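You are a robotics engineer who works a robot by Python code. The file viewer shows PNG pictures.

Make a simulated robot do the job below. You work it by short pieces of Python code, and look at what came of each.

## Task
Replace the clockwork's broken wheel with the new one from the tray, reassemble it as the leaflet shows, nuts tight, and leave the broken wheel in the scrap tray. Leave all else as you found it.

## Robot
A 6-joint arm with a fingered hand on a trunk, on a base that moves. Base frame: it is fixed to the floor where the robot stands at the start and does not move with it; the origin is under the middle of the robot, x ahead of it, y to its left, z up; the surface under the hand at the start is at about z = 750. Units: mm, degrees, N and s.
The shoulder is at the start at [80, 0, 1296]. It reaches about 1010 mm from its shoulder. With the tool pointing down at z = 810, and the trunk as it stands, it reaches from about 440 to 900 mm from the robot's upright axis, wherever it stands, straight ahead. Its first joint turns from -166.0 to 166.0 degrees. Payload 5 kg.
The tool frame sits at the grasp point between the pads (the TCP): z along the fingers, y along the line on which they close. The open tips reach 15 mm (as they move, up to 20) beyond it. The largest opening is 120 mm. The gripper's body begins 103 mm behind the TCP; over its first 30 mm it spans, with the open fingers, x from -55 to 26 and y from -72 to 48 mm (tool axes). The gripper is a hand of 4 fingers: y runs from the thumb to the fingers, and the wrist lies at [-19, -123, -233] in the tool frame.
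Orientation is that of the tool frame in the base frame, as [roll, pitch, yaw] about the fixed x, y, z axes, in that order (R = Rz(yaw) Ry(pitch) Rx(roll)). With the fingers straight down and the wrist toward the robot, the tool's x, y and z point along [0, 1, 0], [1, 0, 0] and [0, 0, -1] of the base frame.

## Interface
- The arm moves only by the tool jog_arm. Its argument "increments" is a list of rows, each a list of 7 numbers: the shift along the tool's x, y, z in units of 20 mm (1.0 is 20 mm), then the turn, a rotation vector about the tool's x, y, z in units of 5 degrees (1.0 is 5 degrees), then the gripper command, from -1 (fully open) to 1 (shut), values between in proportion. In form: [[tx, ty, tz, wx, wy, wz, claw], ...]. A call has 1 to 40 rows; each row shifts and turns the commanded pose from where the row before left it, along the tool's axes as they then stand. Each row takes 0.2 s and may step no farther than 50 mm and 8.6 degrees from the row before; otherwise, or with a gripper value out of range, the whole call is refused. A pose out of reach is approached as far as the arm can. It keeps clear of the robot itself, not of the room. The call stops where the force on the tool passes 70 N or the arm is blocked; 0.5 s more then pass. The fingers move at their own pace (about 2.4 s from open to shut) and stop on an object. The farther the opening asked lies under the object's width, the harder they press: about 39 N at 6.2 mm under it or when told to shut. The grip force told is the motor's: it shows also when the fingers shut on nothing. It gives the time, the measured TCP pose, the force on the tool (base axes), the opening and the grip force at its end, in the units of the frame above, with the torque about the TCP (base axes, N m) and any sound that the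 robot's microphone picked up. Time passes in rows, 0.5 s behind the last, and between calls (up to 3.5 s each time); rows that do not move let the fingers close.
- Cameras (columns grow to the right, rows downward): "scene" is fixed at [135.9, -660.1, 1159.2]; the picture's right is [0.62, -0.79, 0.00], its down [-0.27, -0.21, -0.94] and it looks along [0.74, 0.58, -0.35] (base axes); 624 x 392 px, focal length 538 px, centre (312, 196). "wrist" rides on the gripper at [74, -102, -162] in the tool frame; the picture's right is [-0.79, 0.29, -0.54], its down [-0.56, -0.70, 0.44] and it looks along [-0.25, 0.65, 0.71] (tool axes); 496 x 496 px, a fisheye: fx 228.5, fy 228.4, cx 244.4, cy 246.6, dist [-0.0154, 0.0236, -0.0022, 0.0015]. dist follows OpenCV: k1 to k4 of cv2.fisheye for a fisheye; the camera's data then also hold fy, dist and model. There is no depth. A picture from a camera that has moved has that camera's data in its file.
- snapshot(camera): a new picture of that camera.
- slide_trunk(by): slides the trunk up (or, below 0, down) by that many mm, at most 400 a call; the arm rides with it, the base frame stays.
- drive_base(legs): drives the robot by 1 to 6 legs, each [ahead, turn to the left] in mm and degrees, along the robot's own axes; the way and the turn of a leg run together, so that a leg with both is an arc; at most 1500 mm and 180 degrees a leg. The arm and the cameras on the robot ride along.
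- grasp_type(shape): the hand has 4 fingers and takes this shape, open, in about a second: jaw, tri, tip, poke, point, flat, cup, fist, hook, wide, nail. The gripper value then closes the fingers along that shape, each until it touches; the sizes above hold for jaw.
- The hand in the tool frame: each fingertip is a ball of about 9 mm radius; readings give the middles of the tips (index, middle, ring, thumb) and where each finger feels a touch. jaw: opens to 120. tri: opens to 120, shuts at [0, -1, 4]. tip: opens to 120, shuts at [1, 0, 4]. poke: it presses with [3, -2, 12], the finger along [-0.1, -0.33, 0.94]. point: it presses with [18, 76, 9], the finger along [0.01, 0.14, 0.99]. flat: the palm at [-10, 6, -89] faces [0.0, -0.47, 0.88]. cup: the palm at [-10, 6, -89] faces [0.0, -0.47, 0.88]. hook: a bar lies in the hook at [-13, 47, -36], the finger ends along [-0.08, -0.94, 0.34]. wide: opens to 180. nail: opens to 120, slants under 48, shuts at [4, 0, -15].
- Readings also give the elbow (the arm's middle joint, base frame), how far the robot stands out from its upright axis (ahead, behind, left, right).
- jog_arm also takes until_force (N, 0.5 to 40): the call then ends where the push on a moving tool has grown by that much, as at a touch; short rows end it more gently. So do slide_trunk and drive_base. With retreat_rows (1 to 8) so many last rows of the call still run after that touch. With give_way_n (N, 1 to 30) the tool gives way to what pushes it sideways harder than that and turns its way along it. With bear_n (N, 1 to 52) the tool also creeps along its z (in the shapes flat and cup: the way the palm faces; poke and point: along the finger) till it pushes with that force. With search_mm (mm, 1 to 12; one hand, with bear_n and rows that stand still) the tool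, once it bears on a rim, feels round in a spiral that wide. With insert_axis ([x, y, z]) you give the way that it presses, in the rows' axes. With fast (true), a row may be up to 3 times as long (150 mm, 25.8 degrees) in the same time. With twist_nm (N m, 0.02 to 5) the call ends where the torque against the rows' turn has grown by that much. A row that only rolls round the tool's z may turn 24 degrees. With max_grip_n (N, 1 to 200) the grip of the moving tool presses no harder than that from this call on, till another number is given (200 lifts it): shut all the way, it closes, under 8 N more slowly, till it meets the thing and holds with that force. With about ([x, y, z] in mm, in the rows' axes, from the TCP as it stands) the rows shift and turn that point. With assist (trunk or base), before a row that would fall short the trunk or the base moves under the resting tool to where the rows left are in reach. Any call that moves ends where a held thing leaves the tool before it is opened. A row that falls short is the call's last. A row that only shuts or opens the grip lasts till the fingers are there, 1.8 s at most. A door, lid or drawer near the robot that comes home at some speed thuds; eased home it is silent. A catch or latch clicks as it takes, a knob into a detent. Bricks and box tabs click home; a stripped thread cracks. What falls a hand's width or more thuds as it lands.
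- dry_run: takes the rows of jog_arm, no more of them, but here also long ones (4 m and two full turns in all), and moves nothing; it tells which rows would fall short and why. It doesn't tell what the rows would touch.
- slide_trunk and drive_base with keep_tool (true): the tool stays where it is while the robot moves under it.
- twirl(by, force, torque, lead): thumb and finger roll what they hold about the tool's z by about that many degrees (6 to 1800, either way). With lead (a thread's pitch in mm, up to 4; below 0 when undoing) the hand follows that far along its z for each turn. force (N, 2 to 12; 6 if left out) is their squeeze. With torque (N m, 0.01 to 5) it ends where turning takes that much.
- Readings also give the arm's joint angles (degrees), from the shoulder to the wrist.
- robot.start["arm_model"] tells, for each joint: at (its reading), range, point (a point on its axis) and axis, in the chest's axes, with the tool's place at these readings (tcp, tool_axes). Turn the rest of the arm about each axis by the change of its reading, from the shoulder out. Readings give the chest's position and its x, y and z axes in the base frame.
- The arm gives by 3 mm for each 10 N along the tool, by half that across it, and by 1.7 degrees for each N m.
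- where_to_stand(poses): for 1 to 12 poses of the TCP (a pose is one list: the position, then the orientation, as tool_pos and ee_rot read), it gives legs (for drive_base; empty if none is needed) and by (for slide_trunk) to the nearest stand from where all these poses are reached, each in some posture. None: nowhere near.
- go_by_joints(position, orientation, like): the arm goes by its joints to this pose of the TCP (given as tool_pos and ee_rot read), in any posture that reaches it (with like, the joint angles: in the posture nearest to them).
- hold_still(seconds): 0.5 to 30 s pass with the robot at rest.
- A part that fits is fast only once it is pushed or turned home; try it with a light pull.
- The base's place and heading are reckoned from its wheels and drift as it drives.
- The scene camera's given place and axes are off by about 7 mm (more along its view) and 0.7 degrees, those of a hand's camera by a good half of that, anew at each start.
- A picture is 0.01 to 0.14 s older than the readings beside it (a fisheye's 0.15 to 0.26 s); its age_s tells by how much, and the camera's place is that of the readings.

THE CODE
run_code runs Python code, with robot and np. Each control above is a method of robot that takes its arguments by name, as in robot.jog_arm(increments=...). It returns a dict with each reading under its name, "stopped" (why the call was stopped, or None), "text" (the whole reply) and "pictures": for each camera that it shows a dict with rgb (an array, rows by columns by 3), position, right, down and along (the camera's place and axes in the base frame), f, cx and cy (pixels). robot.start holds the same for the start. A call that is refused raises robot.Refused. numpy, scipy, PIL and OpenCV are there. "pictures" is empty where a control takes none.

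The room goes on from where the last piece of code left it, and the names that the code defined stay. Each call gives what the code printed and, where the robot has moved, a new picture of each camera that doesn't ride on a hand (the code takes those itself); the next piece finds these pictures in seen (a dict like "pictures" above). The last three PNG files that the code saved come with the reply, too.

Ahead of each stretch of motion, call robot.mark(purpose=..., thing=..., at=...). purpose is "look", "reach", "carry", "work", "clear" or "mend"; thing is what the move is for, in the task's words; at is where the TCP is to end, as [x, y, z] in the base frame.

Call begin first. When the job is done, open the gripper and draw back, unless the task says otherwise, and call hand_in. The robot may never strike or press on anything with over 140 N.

Request:
begin()

```text
The code runs in /workdir/runs/start0.
time: 0.0
tool_pos: [595.8, -8.2, 923.3]
ee_rot: [180.0, 0.0, 90.0]
wrist_force: [0.0, -0.3, -0.4]
ft_torque: [0.0, 0.01, -0.02]
width: 119.3
finger_force: 0.0
shape: jaw
fingertips: [[7.9, 68.9, 4.4], [-13.7, 68.9, 5.1], [-36.2, 68.9, 0.1], [0.1, -69.2, 1.8]]
joint angles: [4.0, 16.1, 0.0, 125.1, 2.5, -104.3, -2.6]
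elbow: [229.7, -8.2, 913.7]
trunk travel left (down, up): [-575.0, 265.0]
robot x, y, heading: [-2.6, 3.3, -0.0]
stands out: [687.0, 296.0, 338.0, 338.0]
chest position: [-0.3, -0.0, 1295.3]
chest axes: [[1.0, 0.0, -0.0001], [0.0, 1.0, 0.0], [0.0001, 0.0, 1.0]]
at 0 s; pictures: scene
```

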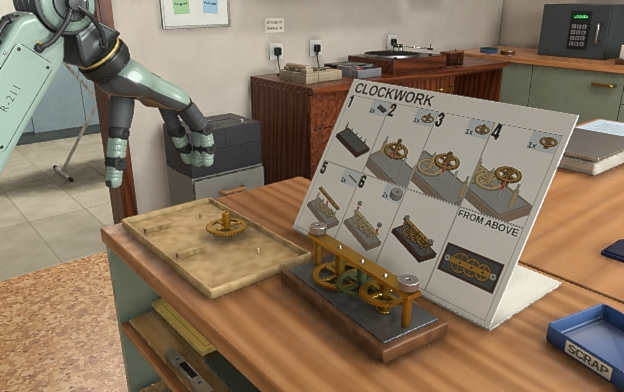

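```python
import numpy as np, cv2
from PIL import Image
print(robot.start.keys())
for k,v in robot.start.items():
    if k not in('pictures','text'): print(k,v)
s=robot.snapshot(camera='scene'); w=robot.snapshot(camera='wrist')
print(s.keys())
for r in (s,w):
    for k,p in r['pictures'].items():
        print(k,{a:b for a,b in p.items() if a!='rgb'})
S0=s['pictures']['scene'];W0=w['pictures']['wrist']
def up(im,box,k,name):
    x0,y0,x1,y1=box
    a=cv2.resize(np.ascontiguousarray(im[y0:y1,x0:x1]),None,fx=k,fy=k,interpolation=cv2.INTER_CUBIC)
    Image.fromarray(a).save(name)
up(S0['rgb'],(290,70,590,340),4,'leaf.png')
up(S0['rgb'],(270,210,460,370),6,'clock.png')
up(W0['rgb'],(0,0,496,496),2,'w.png')
```

```text
dict_keys(['stopped', 'text', 'time', 'tool_pos', 'ee_rot', 'wrist_force', 'ft_torque', 'width', 'finger_force', 'shape', 'fingertips', 'joint angles', 'elbow', 'trunk travel left (down, up)', 'robot x, y, heading', 'stands out', 'chest position', 'chest axes', 'pictures', 'arm_model'])
stopped None
time 0.0
tool_pos [595.8, -8.2, 923.3]
ee_rot [180.0, 0.0, 90.0]
wrist_force [0.0, -0.3, -0.4]
ft_torque [0.0, 0.01, -0.02]
width 119.3
finger_force 0.0
shape jaw
fingertips [[7.9, 68.9, 4.4], [-13.7, 68.9, 5.1], [-36.2, 68.9, 0.1], [0.1, -69.2, 1.8]]
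joint angles [4.0, 16.1, 0.0, 125.1, 2.5, -104.3, -2.6]
elbow [229.7, -8.2, 913.7]
trunk travel left (down, up) [-575.0, 265.0]
robot x, y, heading [-2.6, 3.3, -0.0]
stands out [687.0, 296.0, 338.0, 338.0]
chest position [-0.3, -0.0, 1295.3]
chest axes [[1.0, 0.0, -0.0001], [0.0, 1.0, 0.0], [0.0001, 0.0, 1.0]]
arm_model {'at': [4.03, 16.13, 0.0, 125.08, 2.5, -104.27, -2.6], 'range': [[-164.0, 164.0], [-66.0, 124.0], [0.0, 0.0], [2.0, 147.0], [-164.0, 164.0], [-115.0, 115.0], [-172.0, 172.0]], 'point': [[79.9, 0.0, 105.1], [79.9, 0.0, 0.1], [113.8, -2.4, -117.3], [229.9, -10.6, -380.2], [327.9, -17.5, -319.7], [472.3, -27.6, -139.5], [514.5, -27.6, -195.4]], 'axis': [[0.0001, 0.0, -1.0], [-0.0703, -0.9975, 0.0], [0.0, 0.0, 0.0], [-0.0703, -0.9975, 0.0], [0.6248, -0.044, 0.7795], [-0.0363, -0.999, -0.0273], [0.6019, 0.0, -0.7985]], 'slides': [False, False, False, False, False, False, False], 'tcp': [595.3, -8.2, -372.5], 'tool_axes': [[0.0, 1.0, 0.0], [1.0, 0.0, 0.0002], [0.0002, 0.0, -1.0]]}
dict_keys(['stopped', 'text', 'taken', 'pictures'])
scene {'position': array([ 135.9, -660.1, 1159.2]), 'right': array([ 0.6192, -0.7853,  0.    ]), 'down': array([-0.2721, -0.2145, -0.9381]), 'along': array([ 0.7366,  0.5808, -0.3465]), 'f': 538.5, 'cx': 312.0, 'cy': 196.0, 'age_s': 0.103}
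wrist {'position': array([ 493.7,   66.6, 1085.3]), 'right': array([ 0.2889, -0.7892,  0.5418]), 'down': array([-0.7005, -0.5601, -0.4423]), 'along': array([ 0.6526, -0.2517, -0.7146]), 'f': 228.5, 'cx': 244.4, 'cy': 246.6, 'fy': 228.4, 'dist': array([-0.0154,  0.0236, -0.0022,  0.0015]), 'model': 'fisheye', 'age_s': 0.224}
at 0 s; pictures: leaf.png, clock.png, w.png
```

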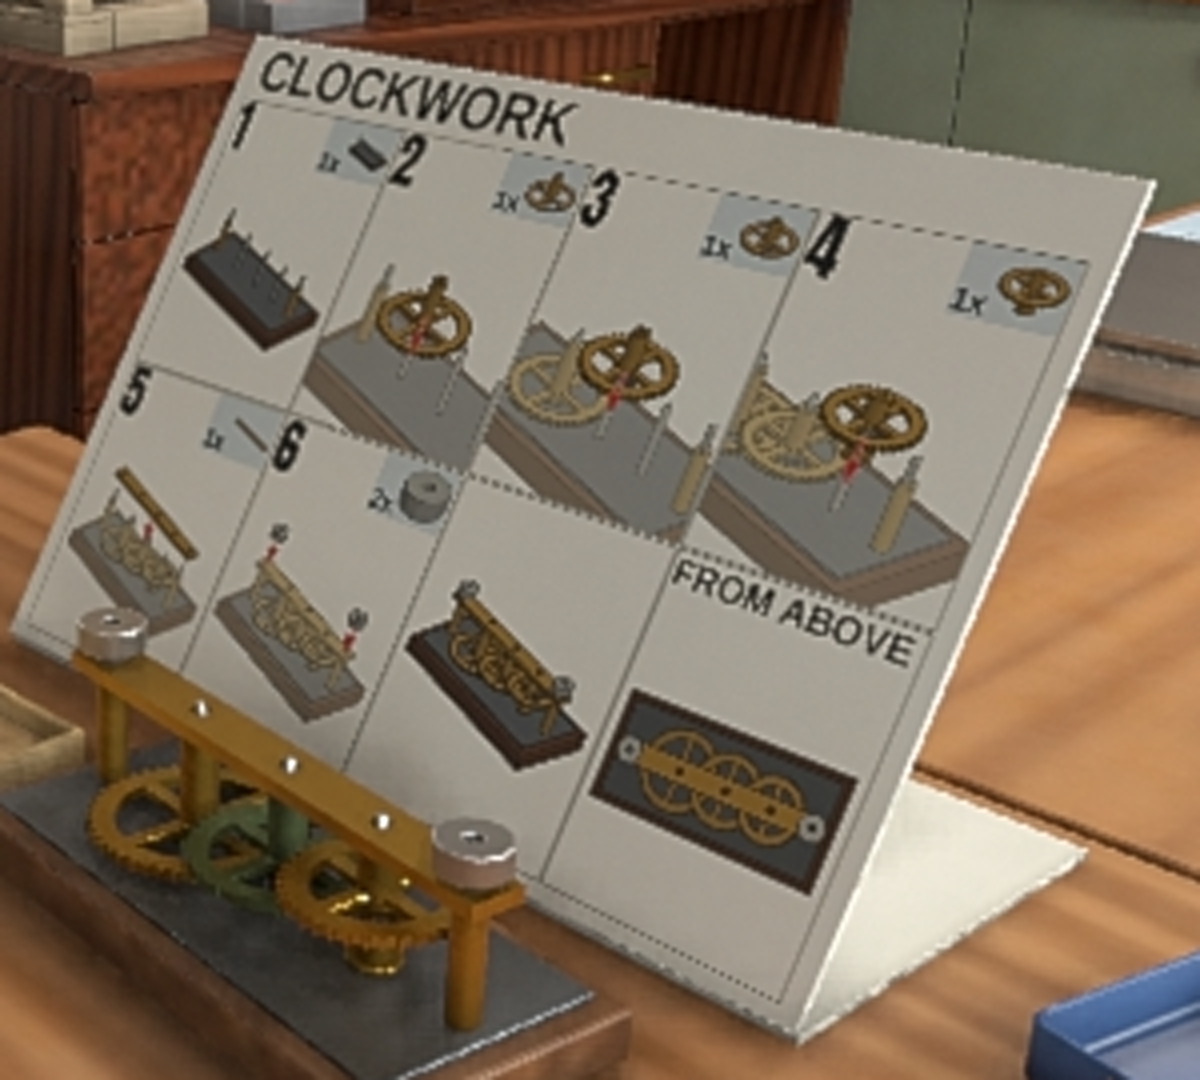

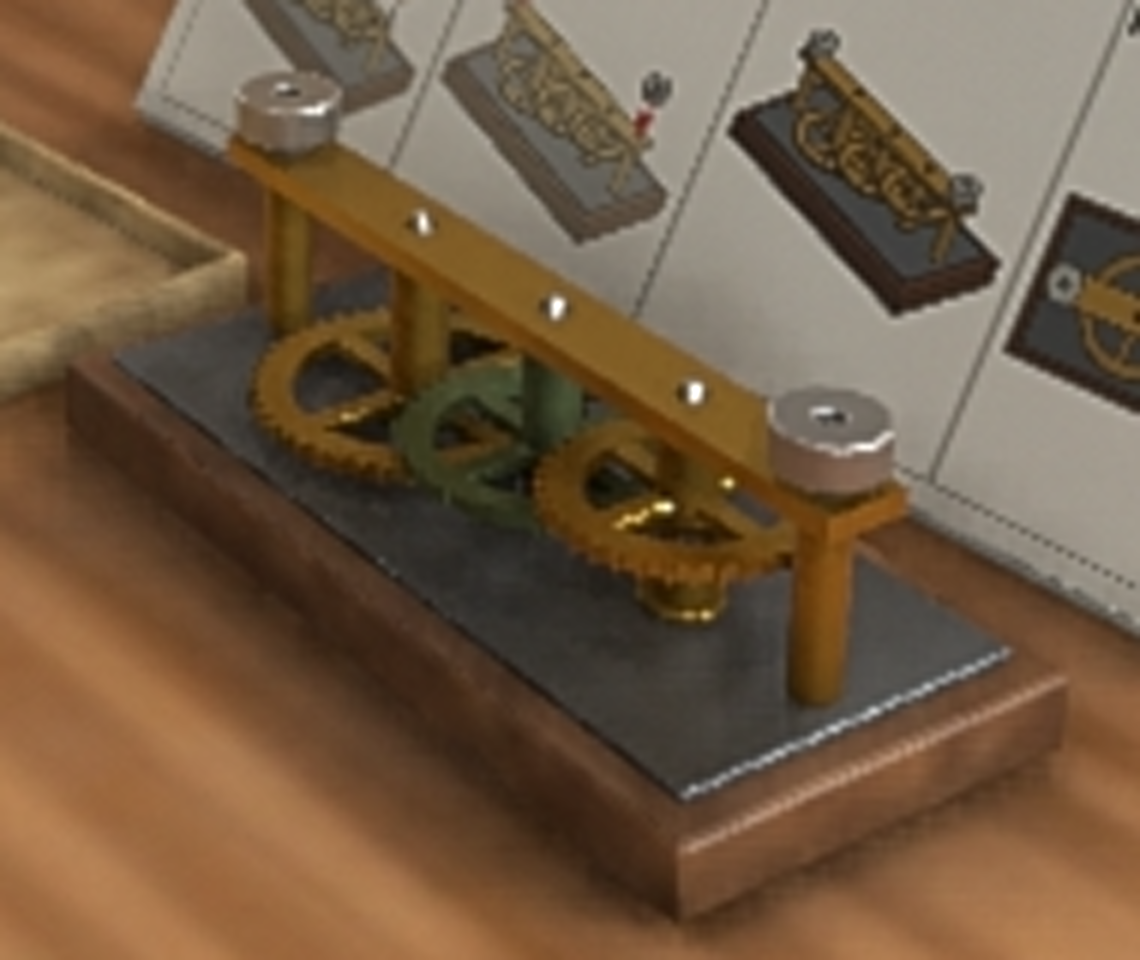

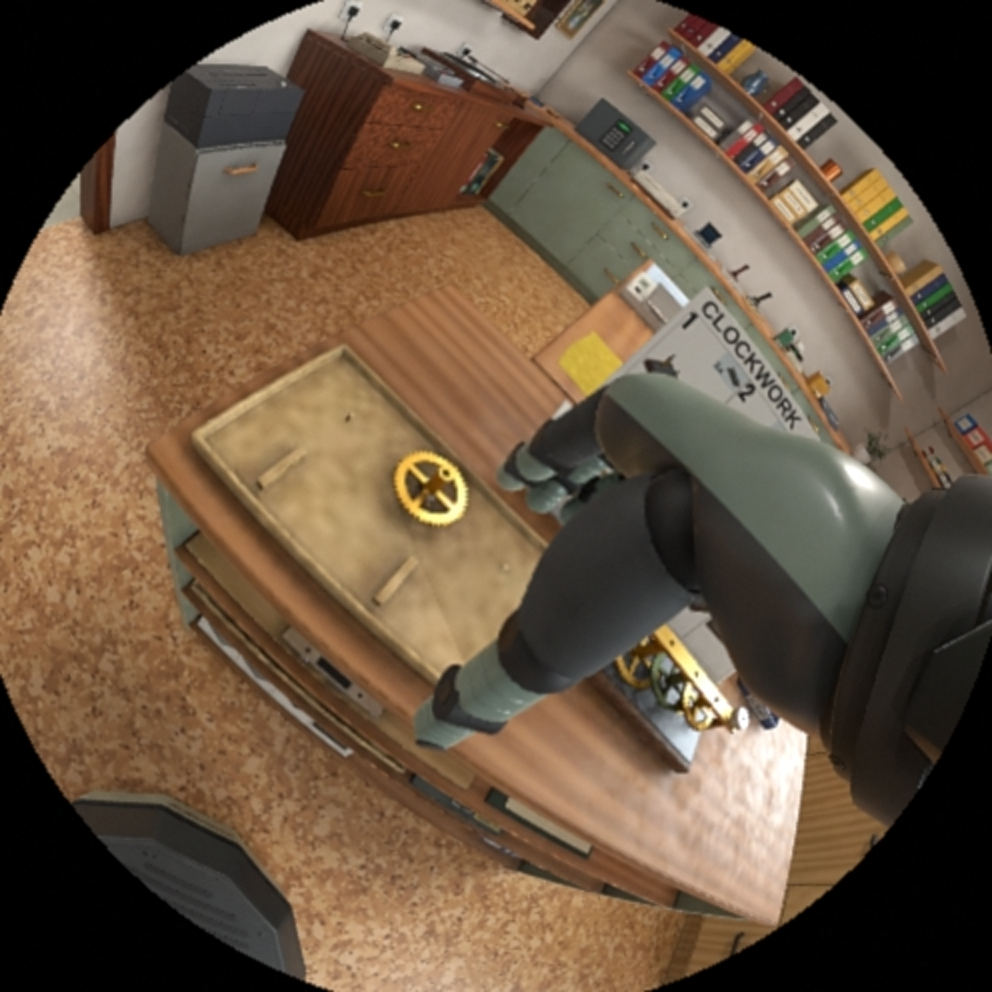

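```python
up(S0['rgb'],(110,185,320,305),6,'tray.png')
up(W0['rgb'],(85,160,305,360),5,'w1.png')
up(W0['rgb'],(290,295,400,395),10,'w2.png')
def ray(p,u,v):
    if p.get('model')=='fisheye':
        K=np.array([[p['f'],0,p['cx']],[0,p['fy'],p['cy']],[0,0,1.]])
        x=(u-p['cx'])/p['f'];y=(v-p['cy'])/p['fy'];td=np.hypot(x,y);t=td;k=p['dist']
        for i in range(20):
            t=t-(t*(1+k[0]*t**2+k[1]*t**4+k[2]*t**6+k[3]*t**8)-td)/(1+3*k[0]*t**2+5*k[1]*t**4+7*k[2]*t**6+9*k[3]*t**8)
        d=np.array([x/td*np.sin(t),y/td*np.sin(t),np.cos(t)])
    else:
        d=np.array([(u-p['cx'])/p['f'],(v-p['cy'])/p['f'],1.])
    D=d[0]*p['right']+d[1]*p['down']+d[2]*p['along']
    return np.array(p['position'],float),D/np.linalg.norm(D)
def onz(p,u,v,z):
    o,d=ray(p,u,v);return o+d*(z-o[2])/d[2]
def proj(p,X):
    X=np.array(X,float)-p['position'];c=np.array([X@p['right'],X@p['down'],X@p['along']])
    if p.get('model')=='fisheye':
        r=np.hypot(c[0],c[1]);t=np.arctan2(r,c[2]);k=p['dist'];td=t*(1+k[0]*t**2+k[1]*t**4+k[2]*t**6+k[3]*t**8)
        return np.array([p['cx']+p['f']*td*c[0]/r,p['cy']+p['fy']*td*c[1]/r])
    return np.array([p['cx']+p['f']*c[0]/c[2],p['cy']+p['f']*c[1]/c[2]])
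def tri(obs):
    A=np.zeros((3,3));b=np.zeros(3);rs=[]
    for p,u,v in obs:
        o,d=ray(p,u,v);M=np.eye(3)-np.outer(d,d);A+=M;b+=M@o;rs.append((o,M))
    X=np.linalg.solve(A,b);return X,[round(float(np.linalg.norm(M@(X-o))),2) for o,M in rs]
np.set_printoptions(precision=2,suppress=True)
```

```text
at 0 s; pictures: tray.png, w1.png, w2.png
```

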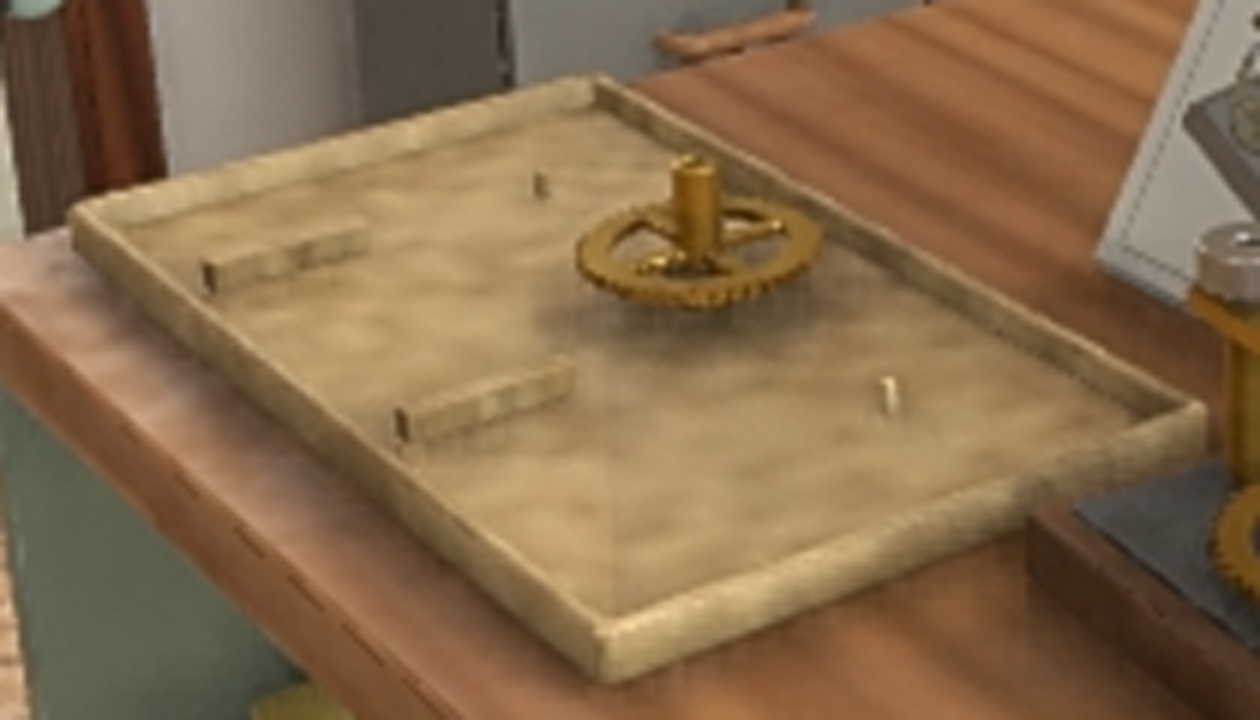

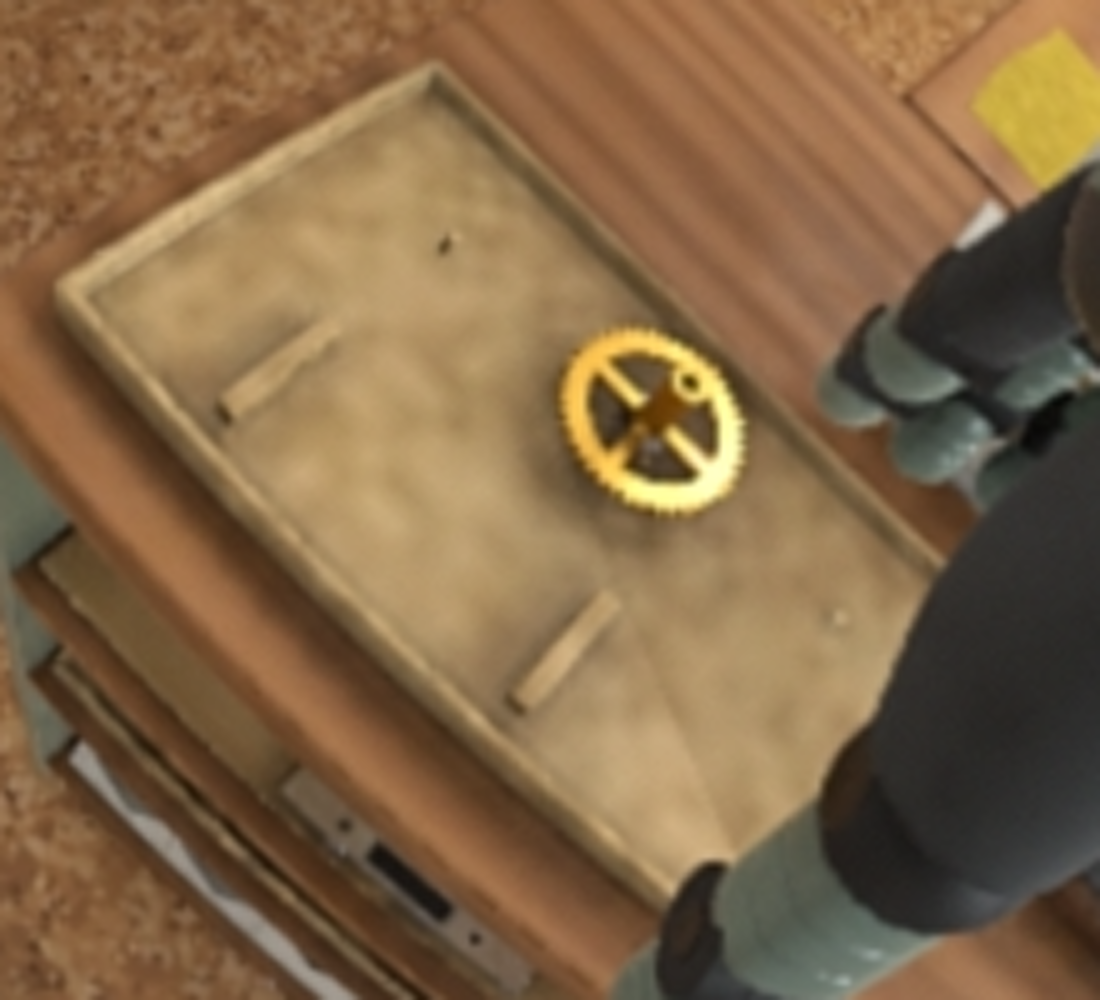

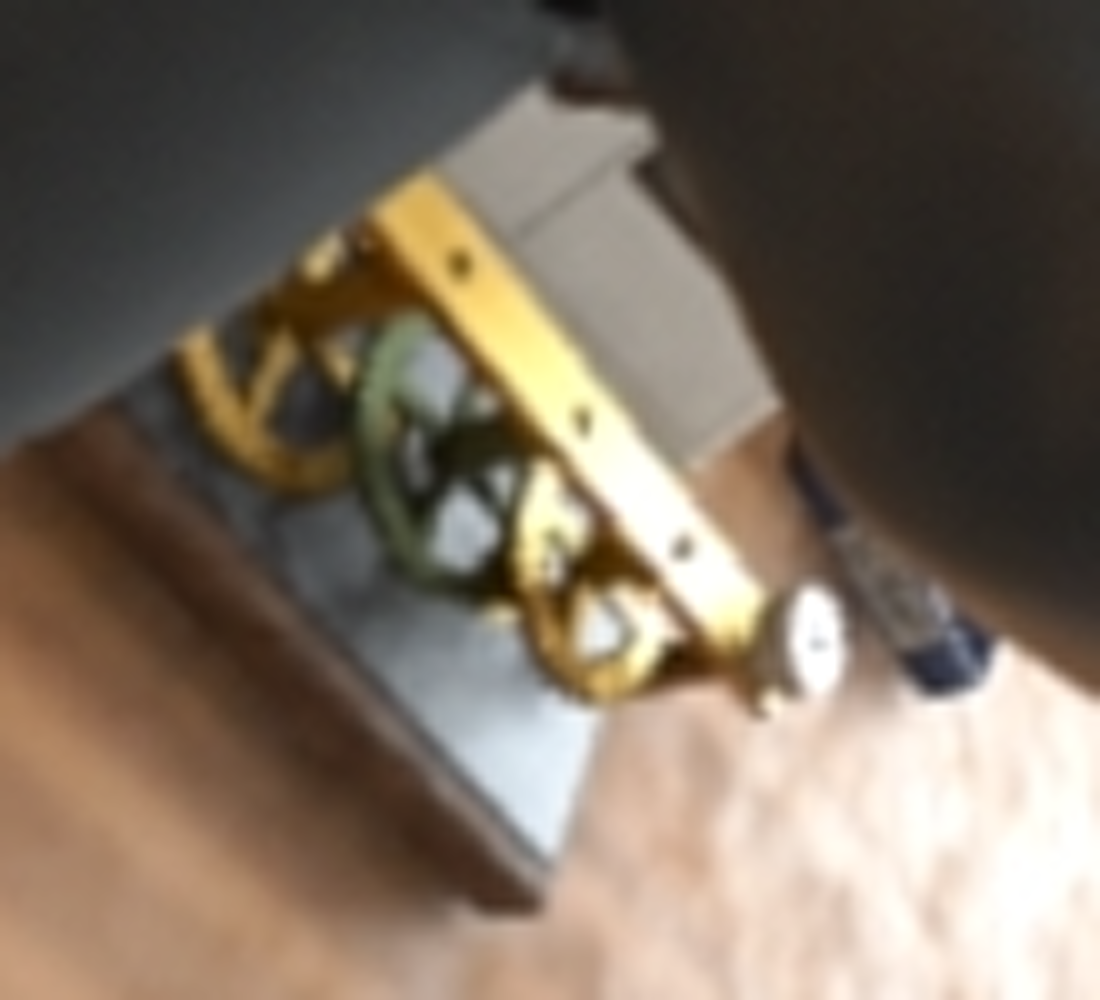

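```python
def px(box,k,X,Y): return box[0]+(X+.5)/k-.5, box[1]+(Y+.5)/k-.5
c=lambda X,Y:(S0,*px((270,210),6,X,Y))
t=lambda X,Y:(S0,*px((110,185),6,X,Y))
w1=lambda X,Y:(W0,*px((85,160),5,X,Y))
w2=lambda X,Y:(W0,*px((290,295),10,X,Y))
pts={'nutR':(c(829,415),w2(818,642)),'a3':(c(693,385),w2(684,545)),'a2':(c(556,298),w2(585,416)),'a1':(c(421,215),w2(461,262)),
'plate corner':(c(683,798),w2(550,868)),'wood corner top':(c(682,853),w2(540,890)),
'newtop':(t(694,162),w1(689,384)),'pegfar base':(t(540,198),w1(443,250)),'pegnear top':(t(888,378),w1(845,611)),
'tray c1':(t(72,210),w1(57,288)),'tray c2':(t(592,76),w1(436,62)),'rib1':(t(208,263),w1(224,402)),'rib2':(t(402,410),w1(516,692)),
'rib1e':(t(365,224),w1(335,323)),'rib2e':(t(570,360),w1(612,595))}
for k,v in pts.items(): print(k,*tri(v))
for z in (815,820,825): print(z,onz(*c(289,92),z),onz(*c(829,415),z))
for n,(u,v) in dict(l0=(293,228),l1=(489,330),sc1=(547,338),sc2=(600,318),sc3=(623,391)).items(): print(n,onz(S0,u,v,750))
```

```text
nutR [ 665.2  -392.12  837.59] [0.92, 0.92]
a3 [ 679.25 -352.14  824.62] [0.5, 0.5]
a2 [ 693.71 -307.54  825.69] [0.54, 0.54]
a1 [ 709.04 -259.1   826.33] [0.52, 0.52]
plate corner [ 618.56 -390.07  771.1 ] [1.63, 1.63]
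wood corner top [ 613.42 -394.55  764.59] [3.34, 3.34]
newtop [739.34  10.54 802.79] [1.91, 1.91]
pegfar base [760.2  107.12 760.04] [2.7, 2.7]
pegnear top [720.88 -85.71 768.79] [3.14, 3.14]
tray c1 [651.05 198.7  767.52] [3.28, 3.28]
tray c2 [828.   158.02 770.76] [2.72, 2.72]
rib1 [653.94 131.98 767.01] [3.63, 3.63]
rib2 [628.21   8.3  765.76] [3.57, 3.57]
rib1e [701.92 119.63 767.13] [3.14, 3.14]
rib2e [675.53  -5.47 767.16] [2.96, 2.96]
815 [ 767.8  -173.65  815.  ] [ 700.54 -373.74  815.  ]
820 [ 758.62 -180.71  820.  ] [ 692.33 -377.9   820.  ]
825 [ 749.44 -187.78  825.  ] [ 684.13 -382.06  825.  ]
l0 [846.56 -54.04 750.  ]
l1 [ 751.47 -470.08  750.  ]
sc1 [ 780.19 -535.02  750.  ]
sc2 [ 872.36 -577.96  750.  ]
sc3 [ 729.65 -630.53  750.  ]
at 0 s; pictures: none, as the robot has not moved
```

```python
for n,(u,v) in dict(e0=(101,231),e1=(262,391),e2=(180,308)).items(): print(n,onz(S0,u,v,750))
for n,(u,v) in dict(c0=(148/2,450/2),c1=(775/2,922/2),c2=(808/2,740/2),m=(500/2,790/2)).items(): print(n,onz(W0,u,v,750))
for n,(u,v) in dict(sa=(548,324),sb=(603,304),sc=(623,372),sd=(623,313)).items(): print(n,onz(S0,u,v,772))
for n,(u,v) in dict(b1=(75/2,800/2),b2=(165/2,795/2),b3=(255/2,850/2),b4=(297/2,935/2)).items(): print(n,onz(W0,u,v,250),onz(W0,u,v,150))
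print('leaf top',tri([(S0,354,79),(W0,707/2,288/2)]))
up(S0['rgb'],(524,290,624,392),8,'scrap.png')
poses=[[665,-392,830,180,0,72],[725,-210,830,180,0,72],[725,-210,900,180,0,72],[665,60,770,180,0,77],[739,10,800,180,0,77],[810,-610,800,180,0,55],[665,-392,900,180,0,72]]
r=robot.where_to_stand(poses=poses);print(r['text'])
r=robot.where_to_stand(poses=poses[:5]);print(r['text'])
```

```text
e0 [614.21 218.17 750.  ]
e1 [ 482.11 -316.59  750.  ]
e2 [ 534.99 -109.56  750.  ]
c0 [627.9  224.11 750.  ]
c1 [ 415.18 -751.49  750.  ]
c2 [ 756.47 -846.91  750.  ]
m [ 534.73 -160.37  750.  ]
sa [ 777.26 -533.87  772.  ]
sb [ 872.17 -577.96  772.  ]
sc [ 731.89 -626.21  772.  ]
sd [ 864.18 -603.35  772.  ]
b1 [236.16 205.35 250.  ] [205.32 221.96 150.  ]
b2 [328.94  80.83 250.  ] [309.21  82.53 150.  ]
b3 [314.18 -89.21 250.  ] [ 292.68 -107.86  150.  ]
b4 [ 189.82 -212.13  250.  ] [ 153.44 -245.5   150.  ]
leaf top (array([ 976.76,  -95.91, 1015.24]), [1.79, 1.79])
legs: [[0.0, -63.4], [335.4, 0.0], [0.0, 63.4]]
by: 0.0
legs: [[75.0, 0.0]]
by: 0.0
at 0 s; pictures: scene, scrap.png
```

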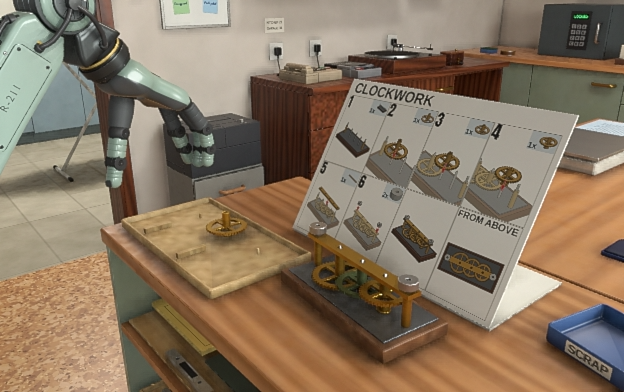

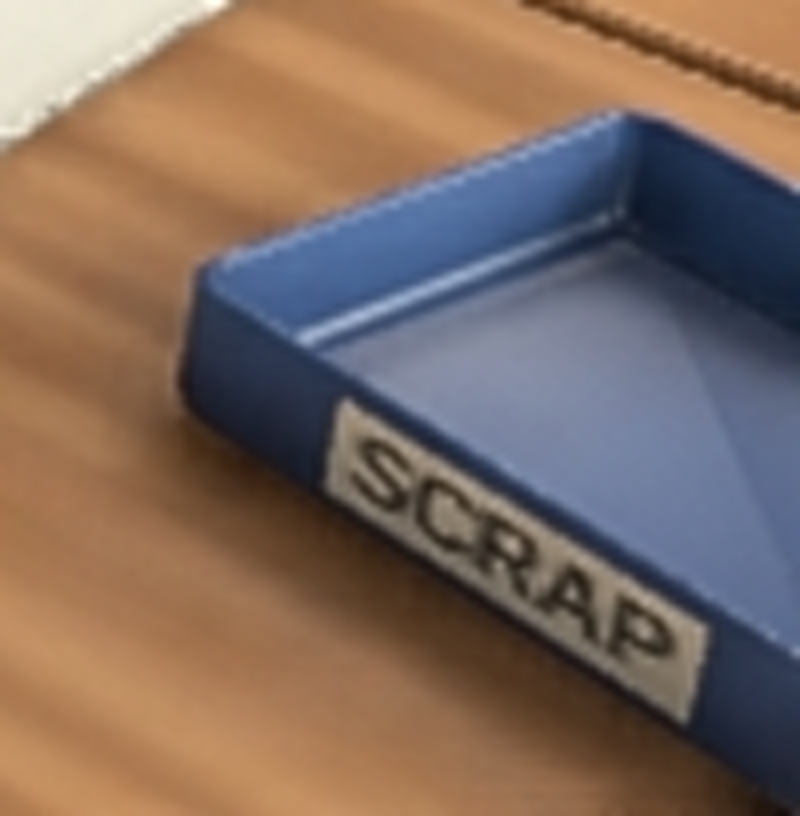

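```python
from scipy.spatial.transform import Rotation as Rot
from scipy.optimize import least_squares
AM=robot.start['arm_model']
def Rof(rpy): return Rot.from_euler('xyz',rpy,degrees=True).as_matrix()
def fk(q):
    R=np.eye(3);t=np.zeros(3)
    for i in range(7):
        if i==2: continue
        a=np.array(AM['axis'][i]);p=np.array(AM['point'][i])
        Ri=Rot.from_rotvec(a/np.linalg.norm(a)*np.radians(q[i]-AM['at'][i])).as_matrix()
        t=t+R@(p-Ri@p);R=R@Ri
    return R@np.array(AM['tcp'])+t,R@np.array(AM['tool_axes']).T
idx=[0,1,3,4,5,6]
def ik(pos,rpy,base,hz=1295.3):
    Rb=Rof([0,0,base[2]]);p=Rb.T@(np.array(pos)-[base[0],base[1],hz]);Rt=Rb.T@Rof(rpy)
    def f(x):
        q=np.zeros(7);q[idx]=x;a,R=fk(q);return np.r_[a-p,300*Rot.from_matrix(R@Rt.T).as_rotvec()]
    rg=np.array(AM['range'])[idx];x0=np.array(AM['at'])[idx].copy();x0[0]=-np.degrees(np.arctan2(p[1],p[0]))
    s=least_squares(f,x0,bounds=(rg[:,0],rg[:,1]));return s.x,np.linalg.norm(s.fun)
poses=[[665,-392,830,180,0,72],[665,-392,880,180,0,72],[725,-210,830,180,0,72],[695,-300,880,180,0,72],[640,-60,755,180,0,72],[665,60,770,180,0,77],[665,60,860,180,0,77],[739,10,800,180,0,77],[790,-610,800,180,0,55],[790,-610,860,180,0,55]]
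for L,A in ((150,-30),(160,-40),(130,-30)):
    a=np.radians(A);b=(L/a*np.sin(a),L/a*(1-np.cos(a)),A);print('base',np.array(b))
    for p in poses: 
        q,e=ik(p[:3],p[3:],b);print(p,q.round(0),round(e,1))
```

```text
base [143.24 -38.38 -30.  ]
[665, -392, 830, 180, 0, 72] [ 12.  14. 109.  14. -89. -20.] 0.0
[665, -392, 880, 180, 0, 72] [ 12.  18. 113.  14. -96. -18.] 0.0
[725, -210, 830, 180, 0, 72] [-14.   9. 116.  -1. -88.   2.] 0.0
[695, -300, 880, 180, 0, 72] [ -1.  14. 119.   7. -96.  -8.] 0.0
[640, -60, 755, 180, 0, 72] [-37.  -8. 122. -15. -80.  23.] 0.0
[665, 60, 770, 180, 0, 77] [-54.  -0. 116. -21. -85.  33.] 0.0
[665, 60, 860, 180, 0, 77] [ -54.    6.  126.  -22. -100.   27.] 0.0
[739, 10, 800, 180, 0, 77] [-44.   9. 111. -16. -86.  23.] 0.0
[790, -610, 800, 180, 0, 55] [ 16.  47.  47.   8. -58. -13.] 0.0
[790, -610, 860, 180, 0, 55] [ 16.  48.  56.   7. -67. -11.] 0.0
base [147.32 -53.62 -40.  ]
[665, -392, 830, 180, 0, 72] [ -1.  12. 112.  12. -89. -17.] 0.0
[665, -392, 880, 180, 0, 72] [ -1.  16. 116.  12. -97. -15.] 0.0
[725, -210, 830, 180, 0, 72] [-28.   9. 116.  -3. -88.   5.] 0.0
[695, -300, 880, 180, 0, 72] [-14.  13. 120.   5. -97.  -6.] 0.0
[640, -60, 755, 180, 0, 72] [-52.  -7. 121. -18. -81.  27.] 0.0
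[665, 60, 770, 180, 0, 77] [-68.   2. 114. -23. -86.  36.] 0.0
[665, 60, 860, 180, 0, 77] [ -68.    8.  123.  -23. -101.   30.] 0.0
[739, 10, 800, 180, 0, 77] [-57.  10. 109. -18. -86.  26.] 0.0
[790, -610, 800, 180, 0, 55] [  4.  44.  54.   6. -61. -10.] 0.0
[790, -610, 860, 180, 0, 55] [  4.  45.  62.   6. -70.  -9.] 0.0
base [124.14 -33.26 -30.  ]
[665, -392, 830, 180, 0, 72] [ 11.  16. 106.  13. -87. -19.] 0.0
[665, -392, 880, 180, 0, 72] [ 11.  20. 110.  13. -95. -17.] 0.0
[725, -210, 830, 180, 0, 72] [-14.  12. 112.  -1. -87.   2.] 0.0
[695, -300, 880, 180, 0, 72] [ -1.  16. 115.   6. -95.  -8.] 0.0
[640, -60, 755, 180, 0, 72] [-36.  -6. 119. -14. -80.  22.] 0.0
[665, 60, 770, 180, 0, 77] [-52.   2. 114. -20. -85.  31.] 0.0
[665, 60, 860, 180, 0, 77] [-52.   8. 123. -21. -99.  26.] 0.0
[739, 10, 800, 180, 0, 77] [-42.  11. 108. -15. -85.  22.] 0.0
[790, -610, 800, 180, 0, 55] [ 15.  52.  38.   7. -53. -12.] 0.0
[790, -610, 860, 180, 0, 55] [ 15.  51.  49.   7. -64. -11.] 0.0
at 0 s; pictures: none, as the robot has not moved
```

```python
LOG=[];PICS={}
def show(r,keys=('stopped','time','tool_pos','ee_rot','wrist_force','ft_torque','width','finger_force','fingertips')):
    global last
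    last=r;LOG.append(r)
    print(r['text'])
def snap(name):
    w=robot.snapshot(camera='wrist')['pictures']['wrist'];s=robot.snapshot(camera='scene')['pictures']['scene']
    PICS[name]=dict(w=w,s=s,r=last);return w,s
PICS['0']=dict(w=W0,s=S0,r=robot.start)
robot.mark(purpose='reach',thing='right nut of the clockwork',at=[661,-322,923])
show(robot.grasp_type(shape='nail'))
snap('0n')
show(robot.drive_base(legs=[[145,-28]]))
w,s=snap('1')
up(w['rgb'],(0,0,496,496),2,'w.png')
```

```text
time: 0.9
tool_pos: [595.7, -8.2, 923.5]
ee_rot: [180.0, 0.0, 90.0]
wrist_force: [0.6, -0.2, -0.3]
ft_torque: [0.04, -0.01, 0.04]
width: 116.1
finger_force: 0.1
shape: nail
fingertips: [[0.5, 63.5, 5.4], [-11.8, -4.4, -50.2], [-32.8, -7.7, -63.5], [0.3, -69.4, 2.5]]
joint angles: [4.0, 16.1, 0.0, 125.1, 2.5, -104.3, -2.6]
elbow: [229.7, -8.2, 913.7]
trunk travel left (down, up): [-575.0, 265.0]
robot x, y, heading: [-2.6, 3.3, -0.0]
stands out: [672.0, 296.0, 338.0, 338.0]
chest position: [-0.4, -0.0, 1295.3]
chest axes: [[1.0, 0.0, 0.0], [0.0, 1.0, 0.0], [0.0, 0.0, 1.0]]
time: 3.0
tool_pos: [661.7, -321.6, 924.9]
ee_rot: [180.0, 0.0, 61.7]
wrist_force: [-0.8, 0.4, 0.7]
ft_torque: [0.02, 0.0, 0.0]
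width: 116.1
finger_force: 0.1
shape: nail
fingertips: [[0.5, 63.5, 5.4], [-12.3, -3.6, -55.6], [-32.6, -8.4, -65.7], [0.3, -69.4, 2.5]]
joint angles: [4.0, 16.2, 0.0, 125.1, 2.5, -104.3, -2.5]
elbow: [339.2, -154.2, 914.5]
trunk travel left (down, up): [-575.0, 265.0]
robot x, y, heading: [141.9, -34.9, -28.3]
stands out: [671.0, 296.0, 338.0, 338.0]
chest position: [139.1, -33.8, 1296.1]
chest axes: [[0.8808, -0.4735, 0.0006], [0.4735, 0.8808, -0.0003], [-0.0004, 0.0006, 1.0]]
at 3 s; pictures: scene, w.png
```

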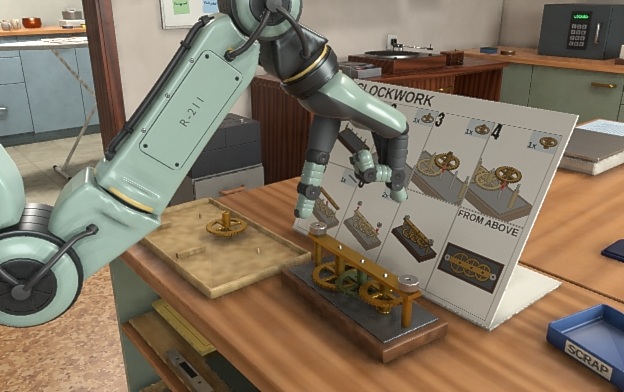

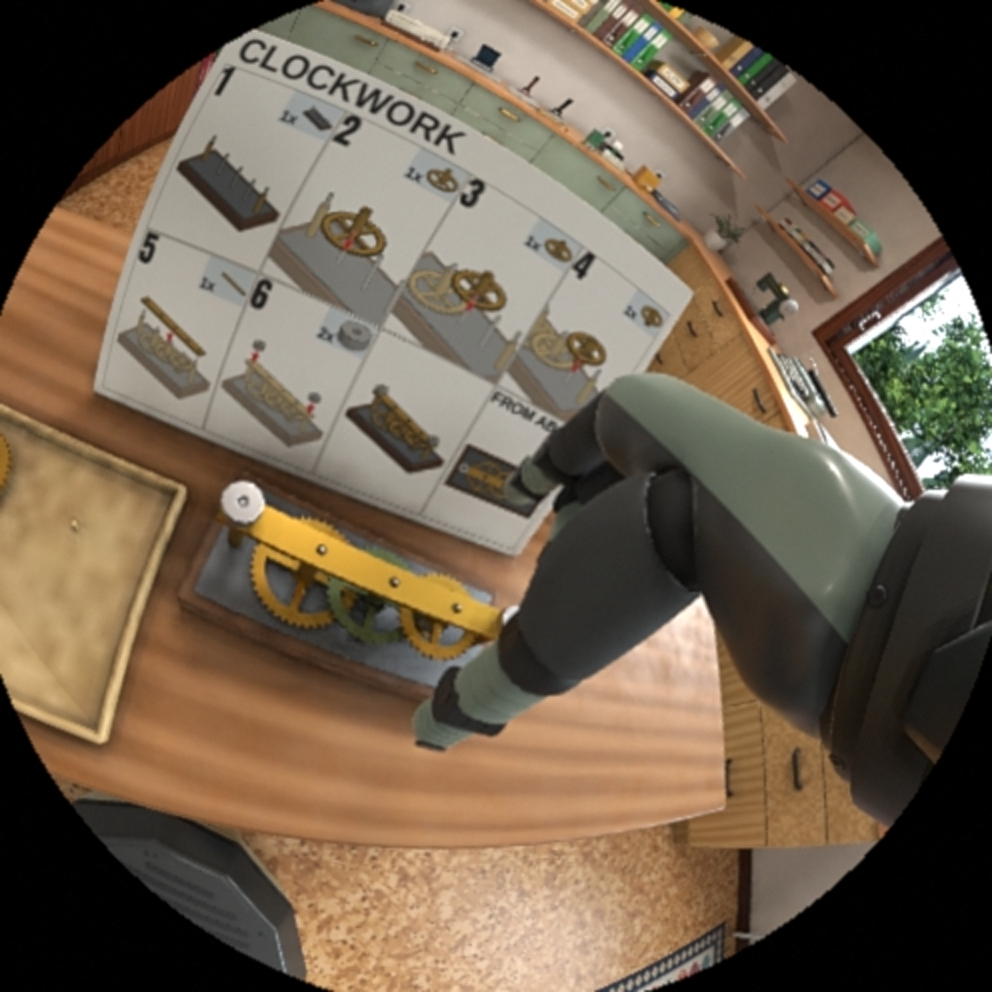

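```python
W1=PICS['1']['w'];S1=PICS['1']['s']
up(W1['rgb'],(80,225,280,365),6,'a.png')
up(S1['rgb'],(280,140,440,240),7,'b.png')
up(W1['rgb'],(40,15,350,285),4,'c.png')
print(W1['position'],W1['along'])
```

```text
[ 606.5 -209.1 1085.6] [ 0.46 -0.53 -0.71]
at 3 s; pictures: a.png, b.png, c.png
```

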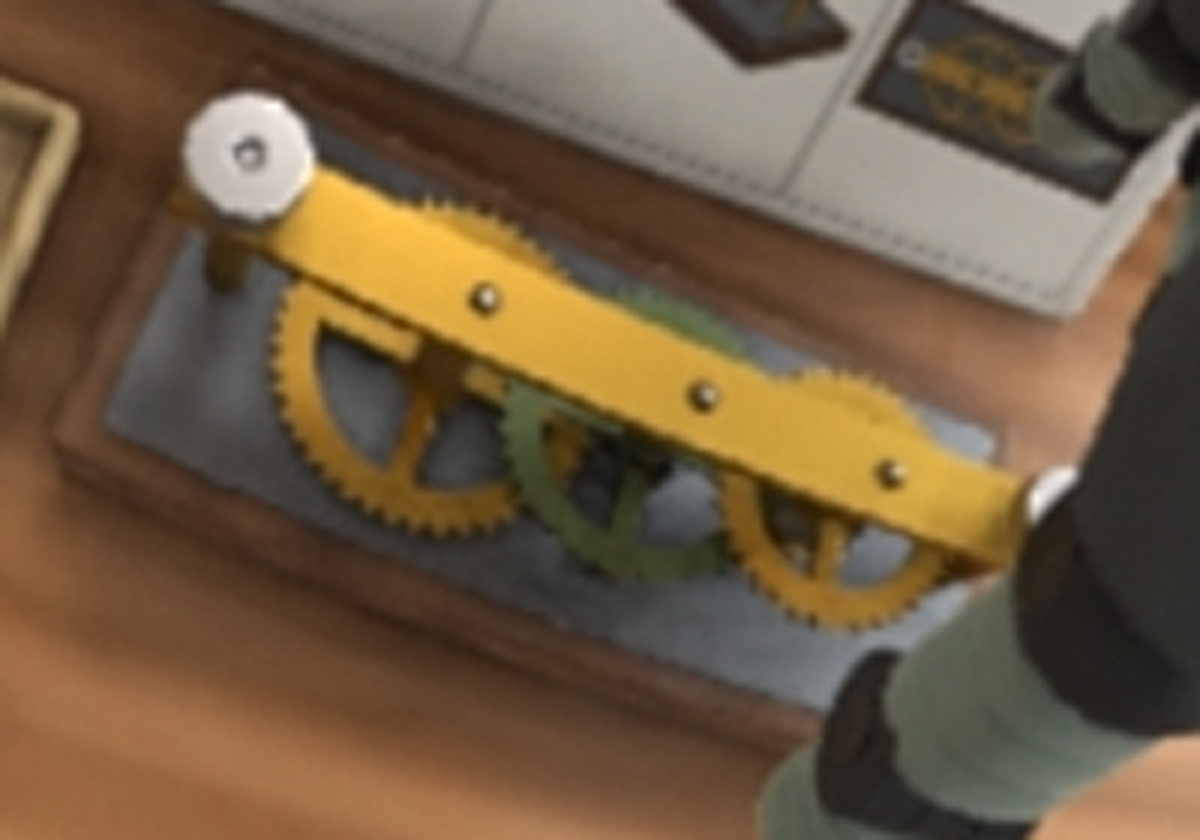

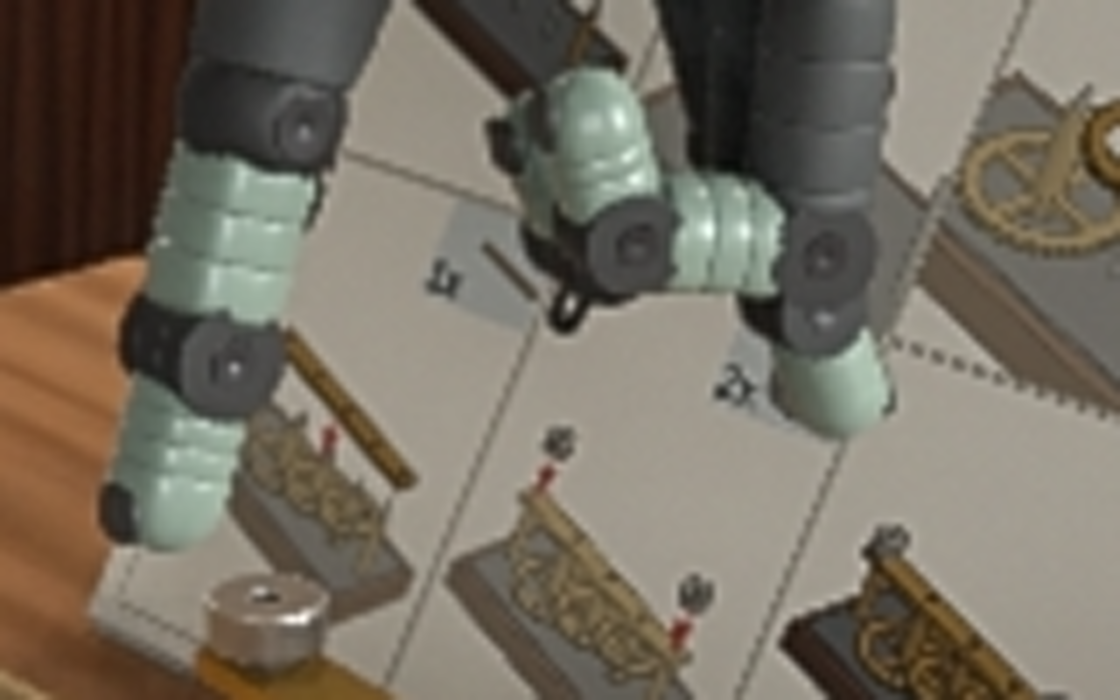

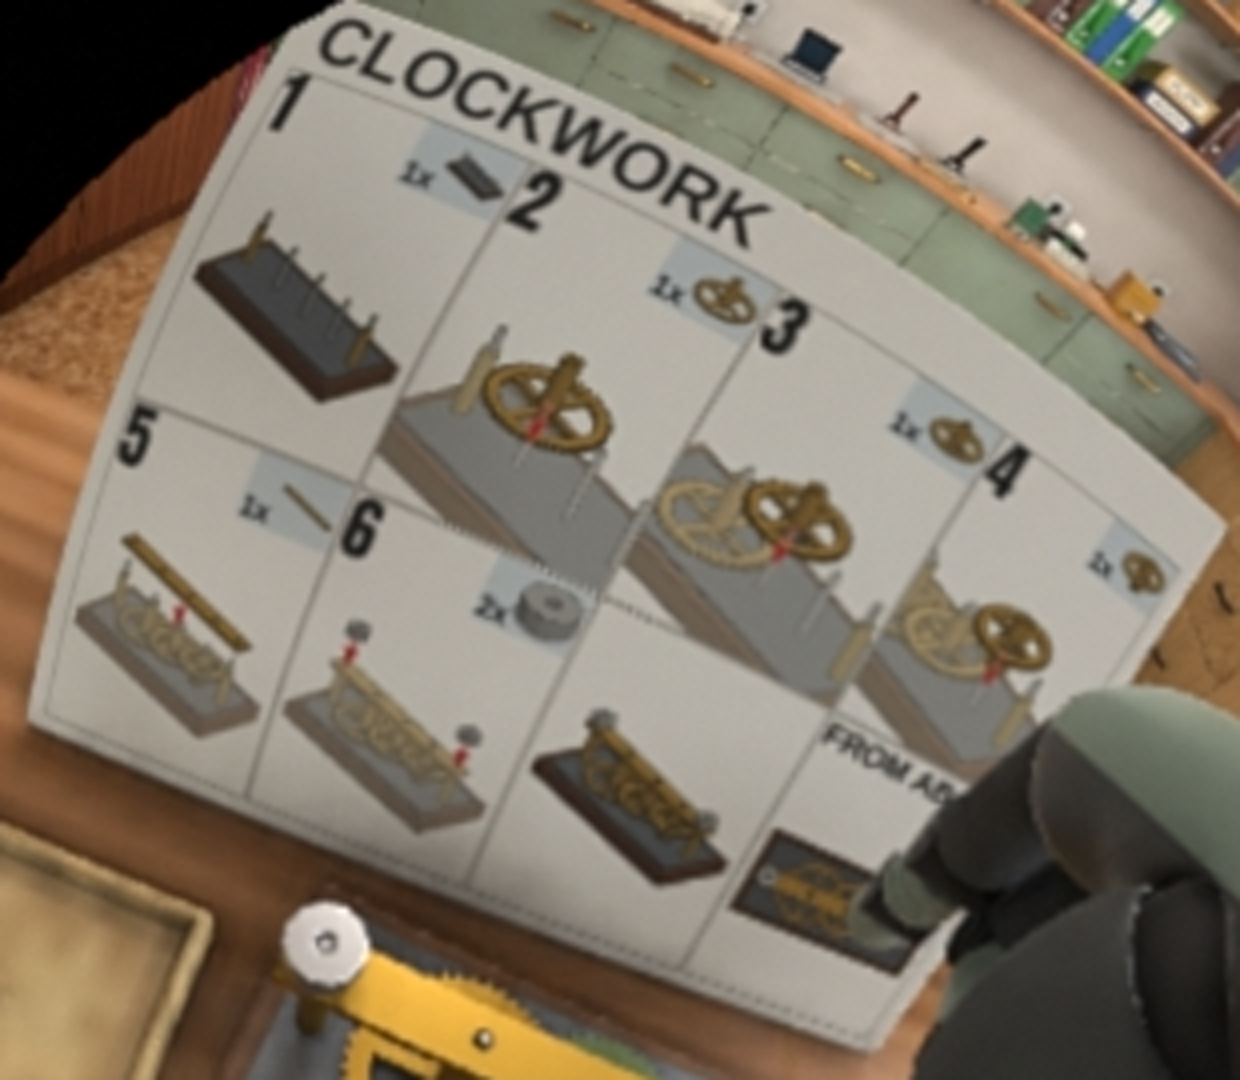

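```python
a=lambda X,Y:(W1,*px((80,225),6,X,Y))
print(tri([c(289,92),a(250,152)]),tri([c(421,215),a(486,296)]),tri([c(556,298),a(704,394)]),tri([c(693,385),a(891,472)]))
G=[-1.0]
def gv(wd): return float(np.clip(1-wd/60.,-1,1))
def cur(): return np.array(last['tool_pos'],float),Rof(last['ee_rot'])
def rows_to(p0,R0,p1,R1,g0,g1,step=30,ang=6,ease=True,n=None):
    rv=Rot.from_matrix(R0.T@R1).as_rotvec()
    if n is None: n=max(1,int(np.ceil(max(np.linalg.norm(p1-p0)/step,np.degrees(np.linalg.norm(rv))/ang))))
    s=np.linspace(0,1,n+1)
    if ease and n>2: s=0.5*s+0.5*(0.5-0.5*np.cos(np.pi*s))
    rows=[];R=R0
    for i in range(n):
        d=s[i+1]-s[i]
        rows.append([*(R.T@((p1-p0)*d)/20),*(np.degrees(rv*d)/5),g0+(g1-g0)*(i+1)/n]);R=R@Rot.from_rotvec(rv*d).as_matrix()
    return [[float(x) for x in r] for r in rows]
def go(pos,yaw=None,g=None,step=30,hold=0,R=None,n=None,**kw):
    p0,R0=cur()
    R1=R if R is not None else (R0 if yaw is None else Rof([180,0,yaw]))
    g1=G[0] if g is None else g
    rows=rows_to(p0,R0,np.array(pos,float),R1,g1,g1,step=step,n=n)+[[0,0,0,0,0,0,g1]]*hold
    G[0]=g1
    r=robot.jog_arm(increments=rows,**kw);brief(r);return r
def brief(r):
    global last
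    last=r;LOG.append(r)
    skip=('joint angles','elbow','trunk travel','robot x','stands out','chest','shape')
    print(' | '.join(l for l in r['text'].split('\n') if not l.startswith(skip)))
robot.mark(purpose='reach',thing='right nut',at=[665,-392,865])
go([665,-392,868],72,g=gv(40),step=16)
w,s=snap('2')
up(w['rgb'],(100,200,340,400),5,'a.png')
up(s['rgb'],(340,200,480,320),8,'b.png')
```

```text
(array([ 721.47, -214.36,  843.4 ]), [4.34, 4.34]) (array([ 704.63, -266.01,  831.38]), [3.82, 3.82]) (array([ 689.26, -313.48,  830.69]), [3.43, 3.43]) (array([ 674.95, -357.36,  829.69]), [3.28, 3.28])
time: 4.7 | tool_pos: [662.7, -391.7, 865.3] | ee_rot: [179.8, 0.1, 72.0] | wrist_force: [-0.1, -0.4, 0.4] | ft_torque: [-0.02, 0.0, 0.02] | width: 45.0 | finger_force: 3.3 | fingertips: [[2.4, 29.3, -14.8], [-12.3, -3.6, -55.6], [-32.6, -8.4, -65.7], [3.1, -32.3, -15.9]] | joints allow a turn about the tool's z of: [90.0, -60.0]
at 5 s; pictures: scene, a.png, b.png
```

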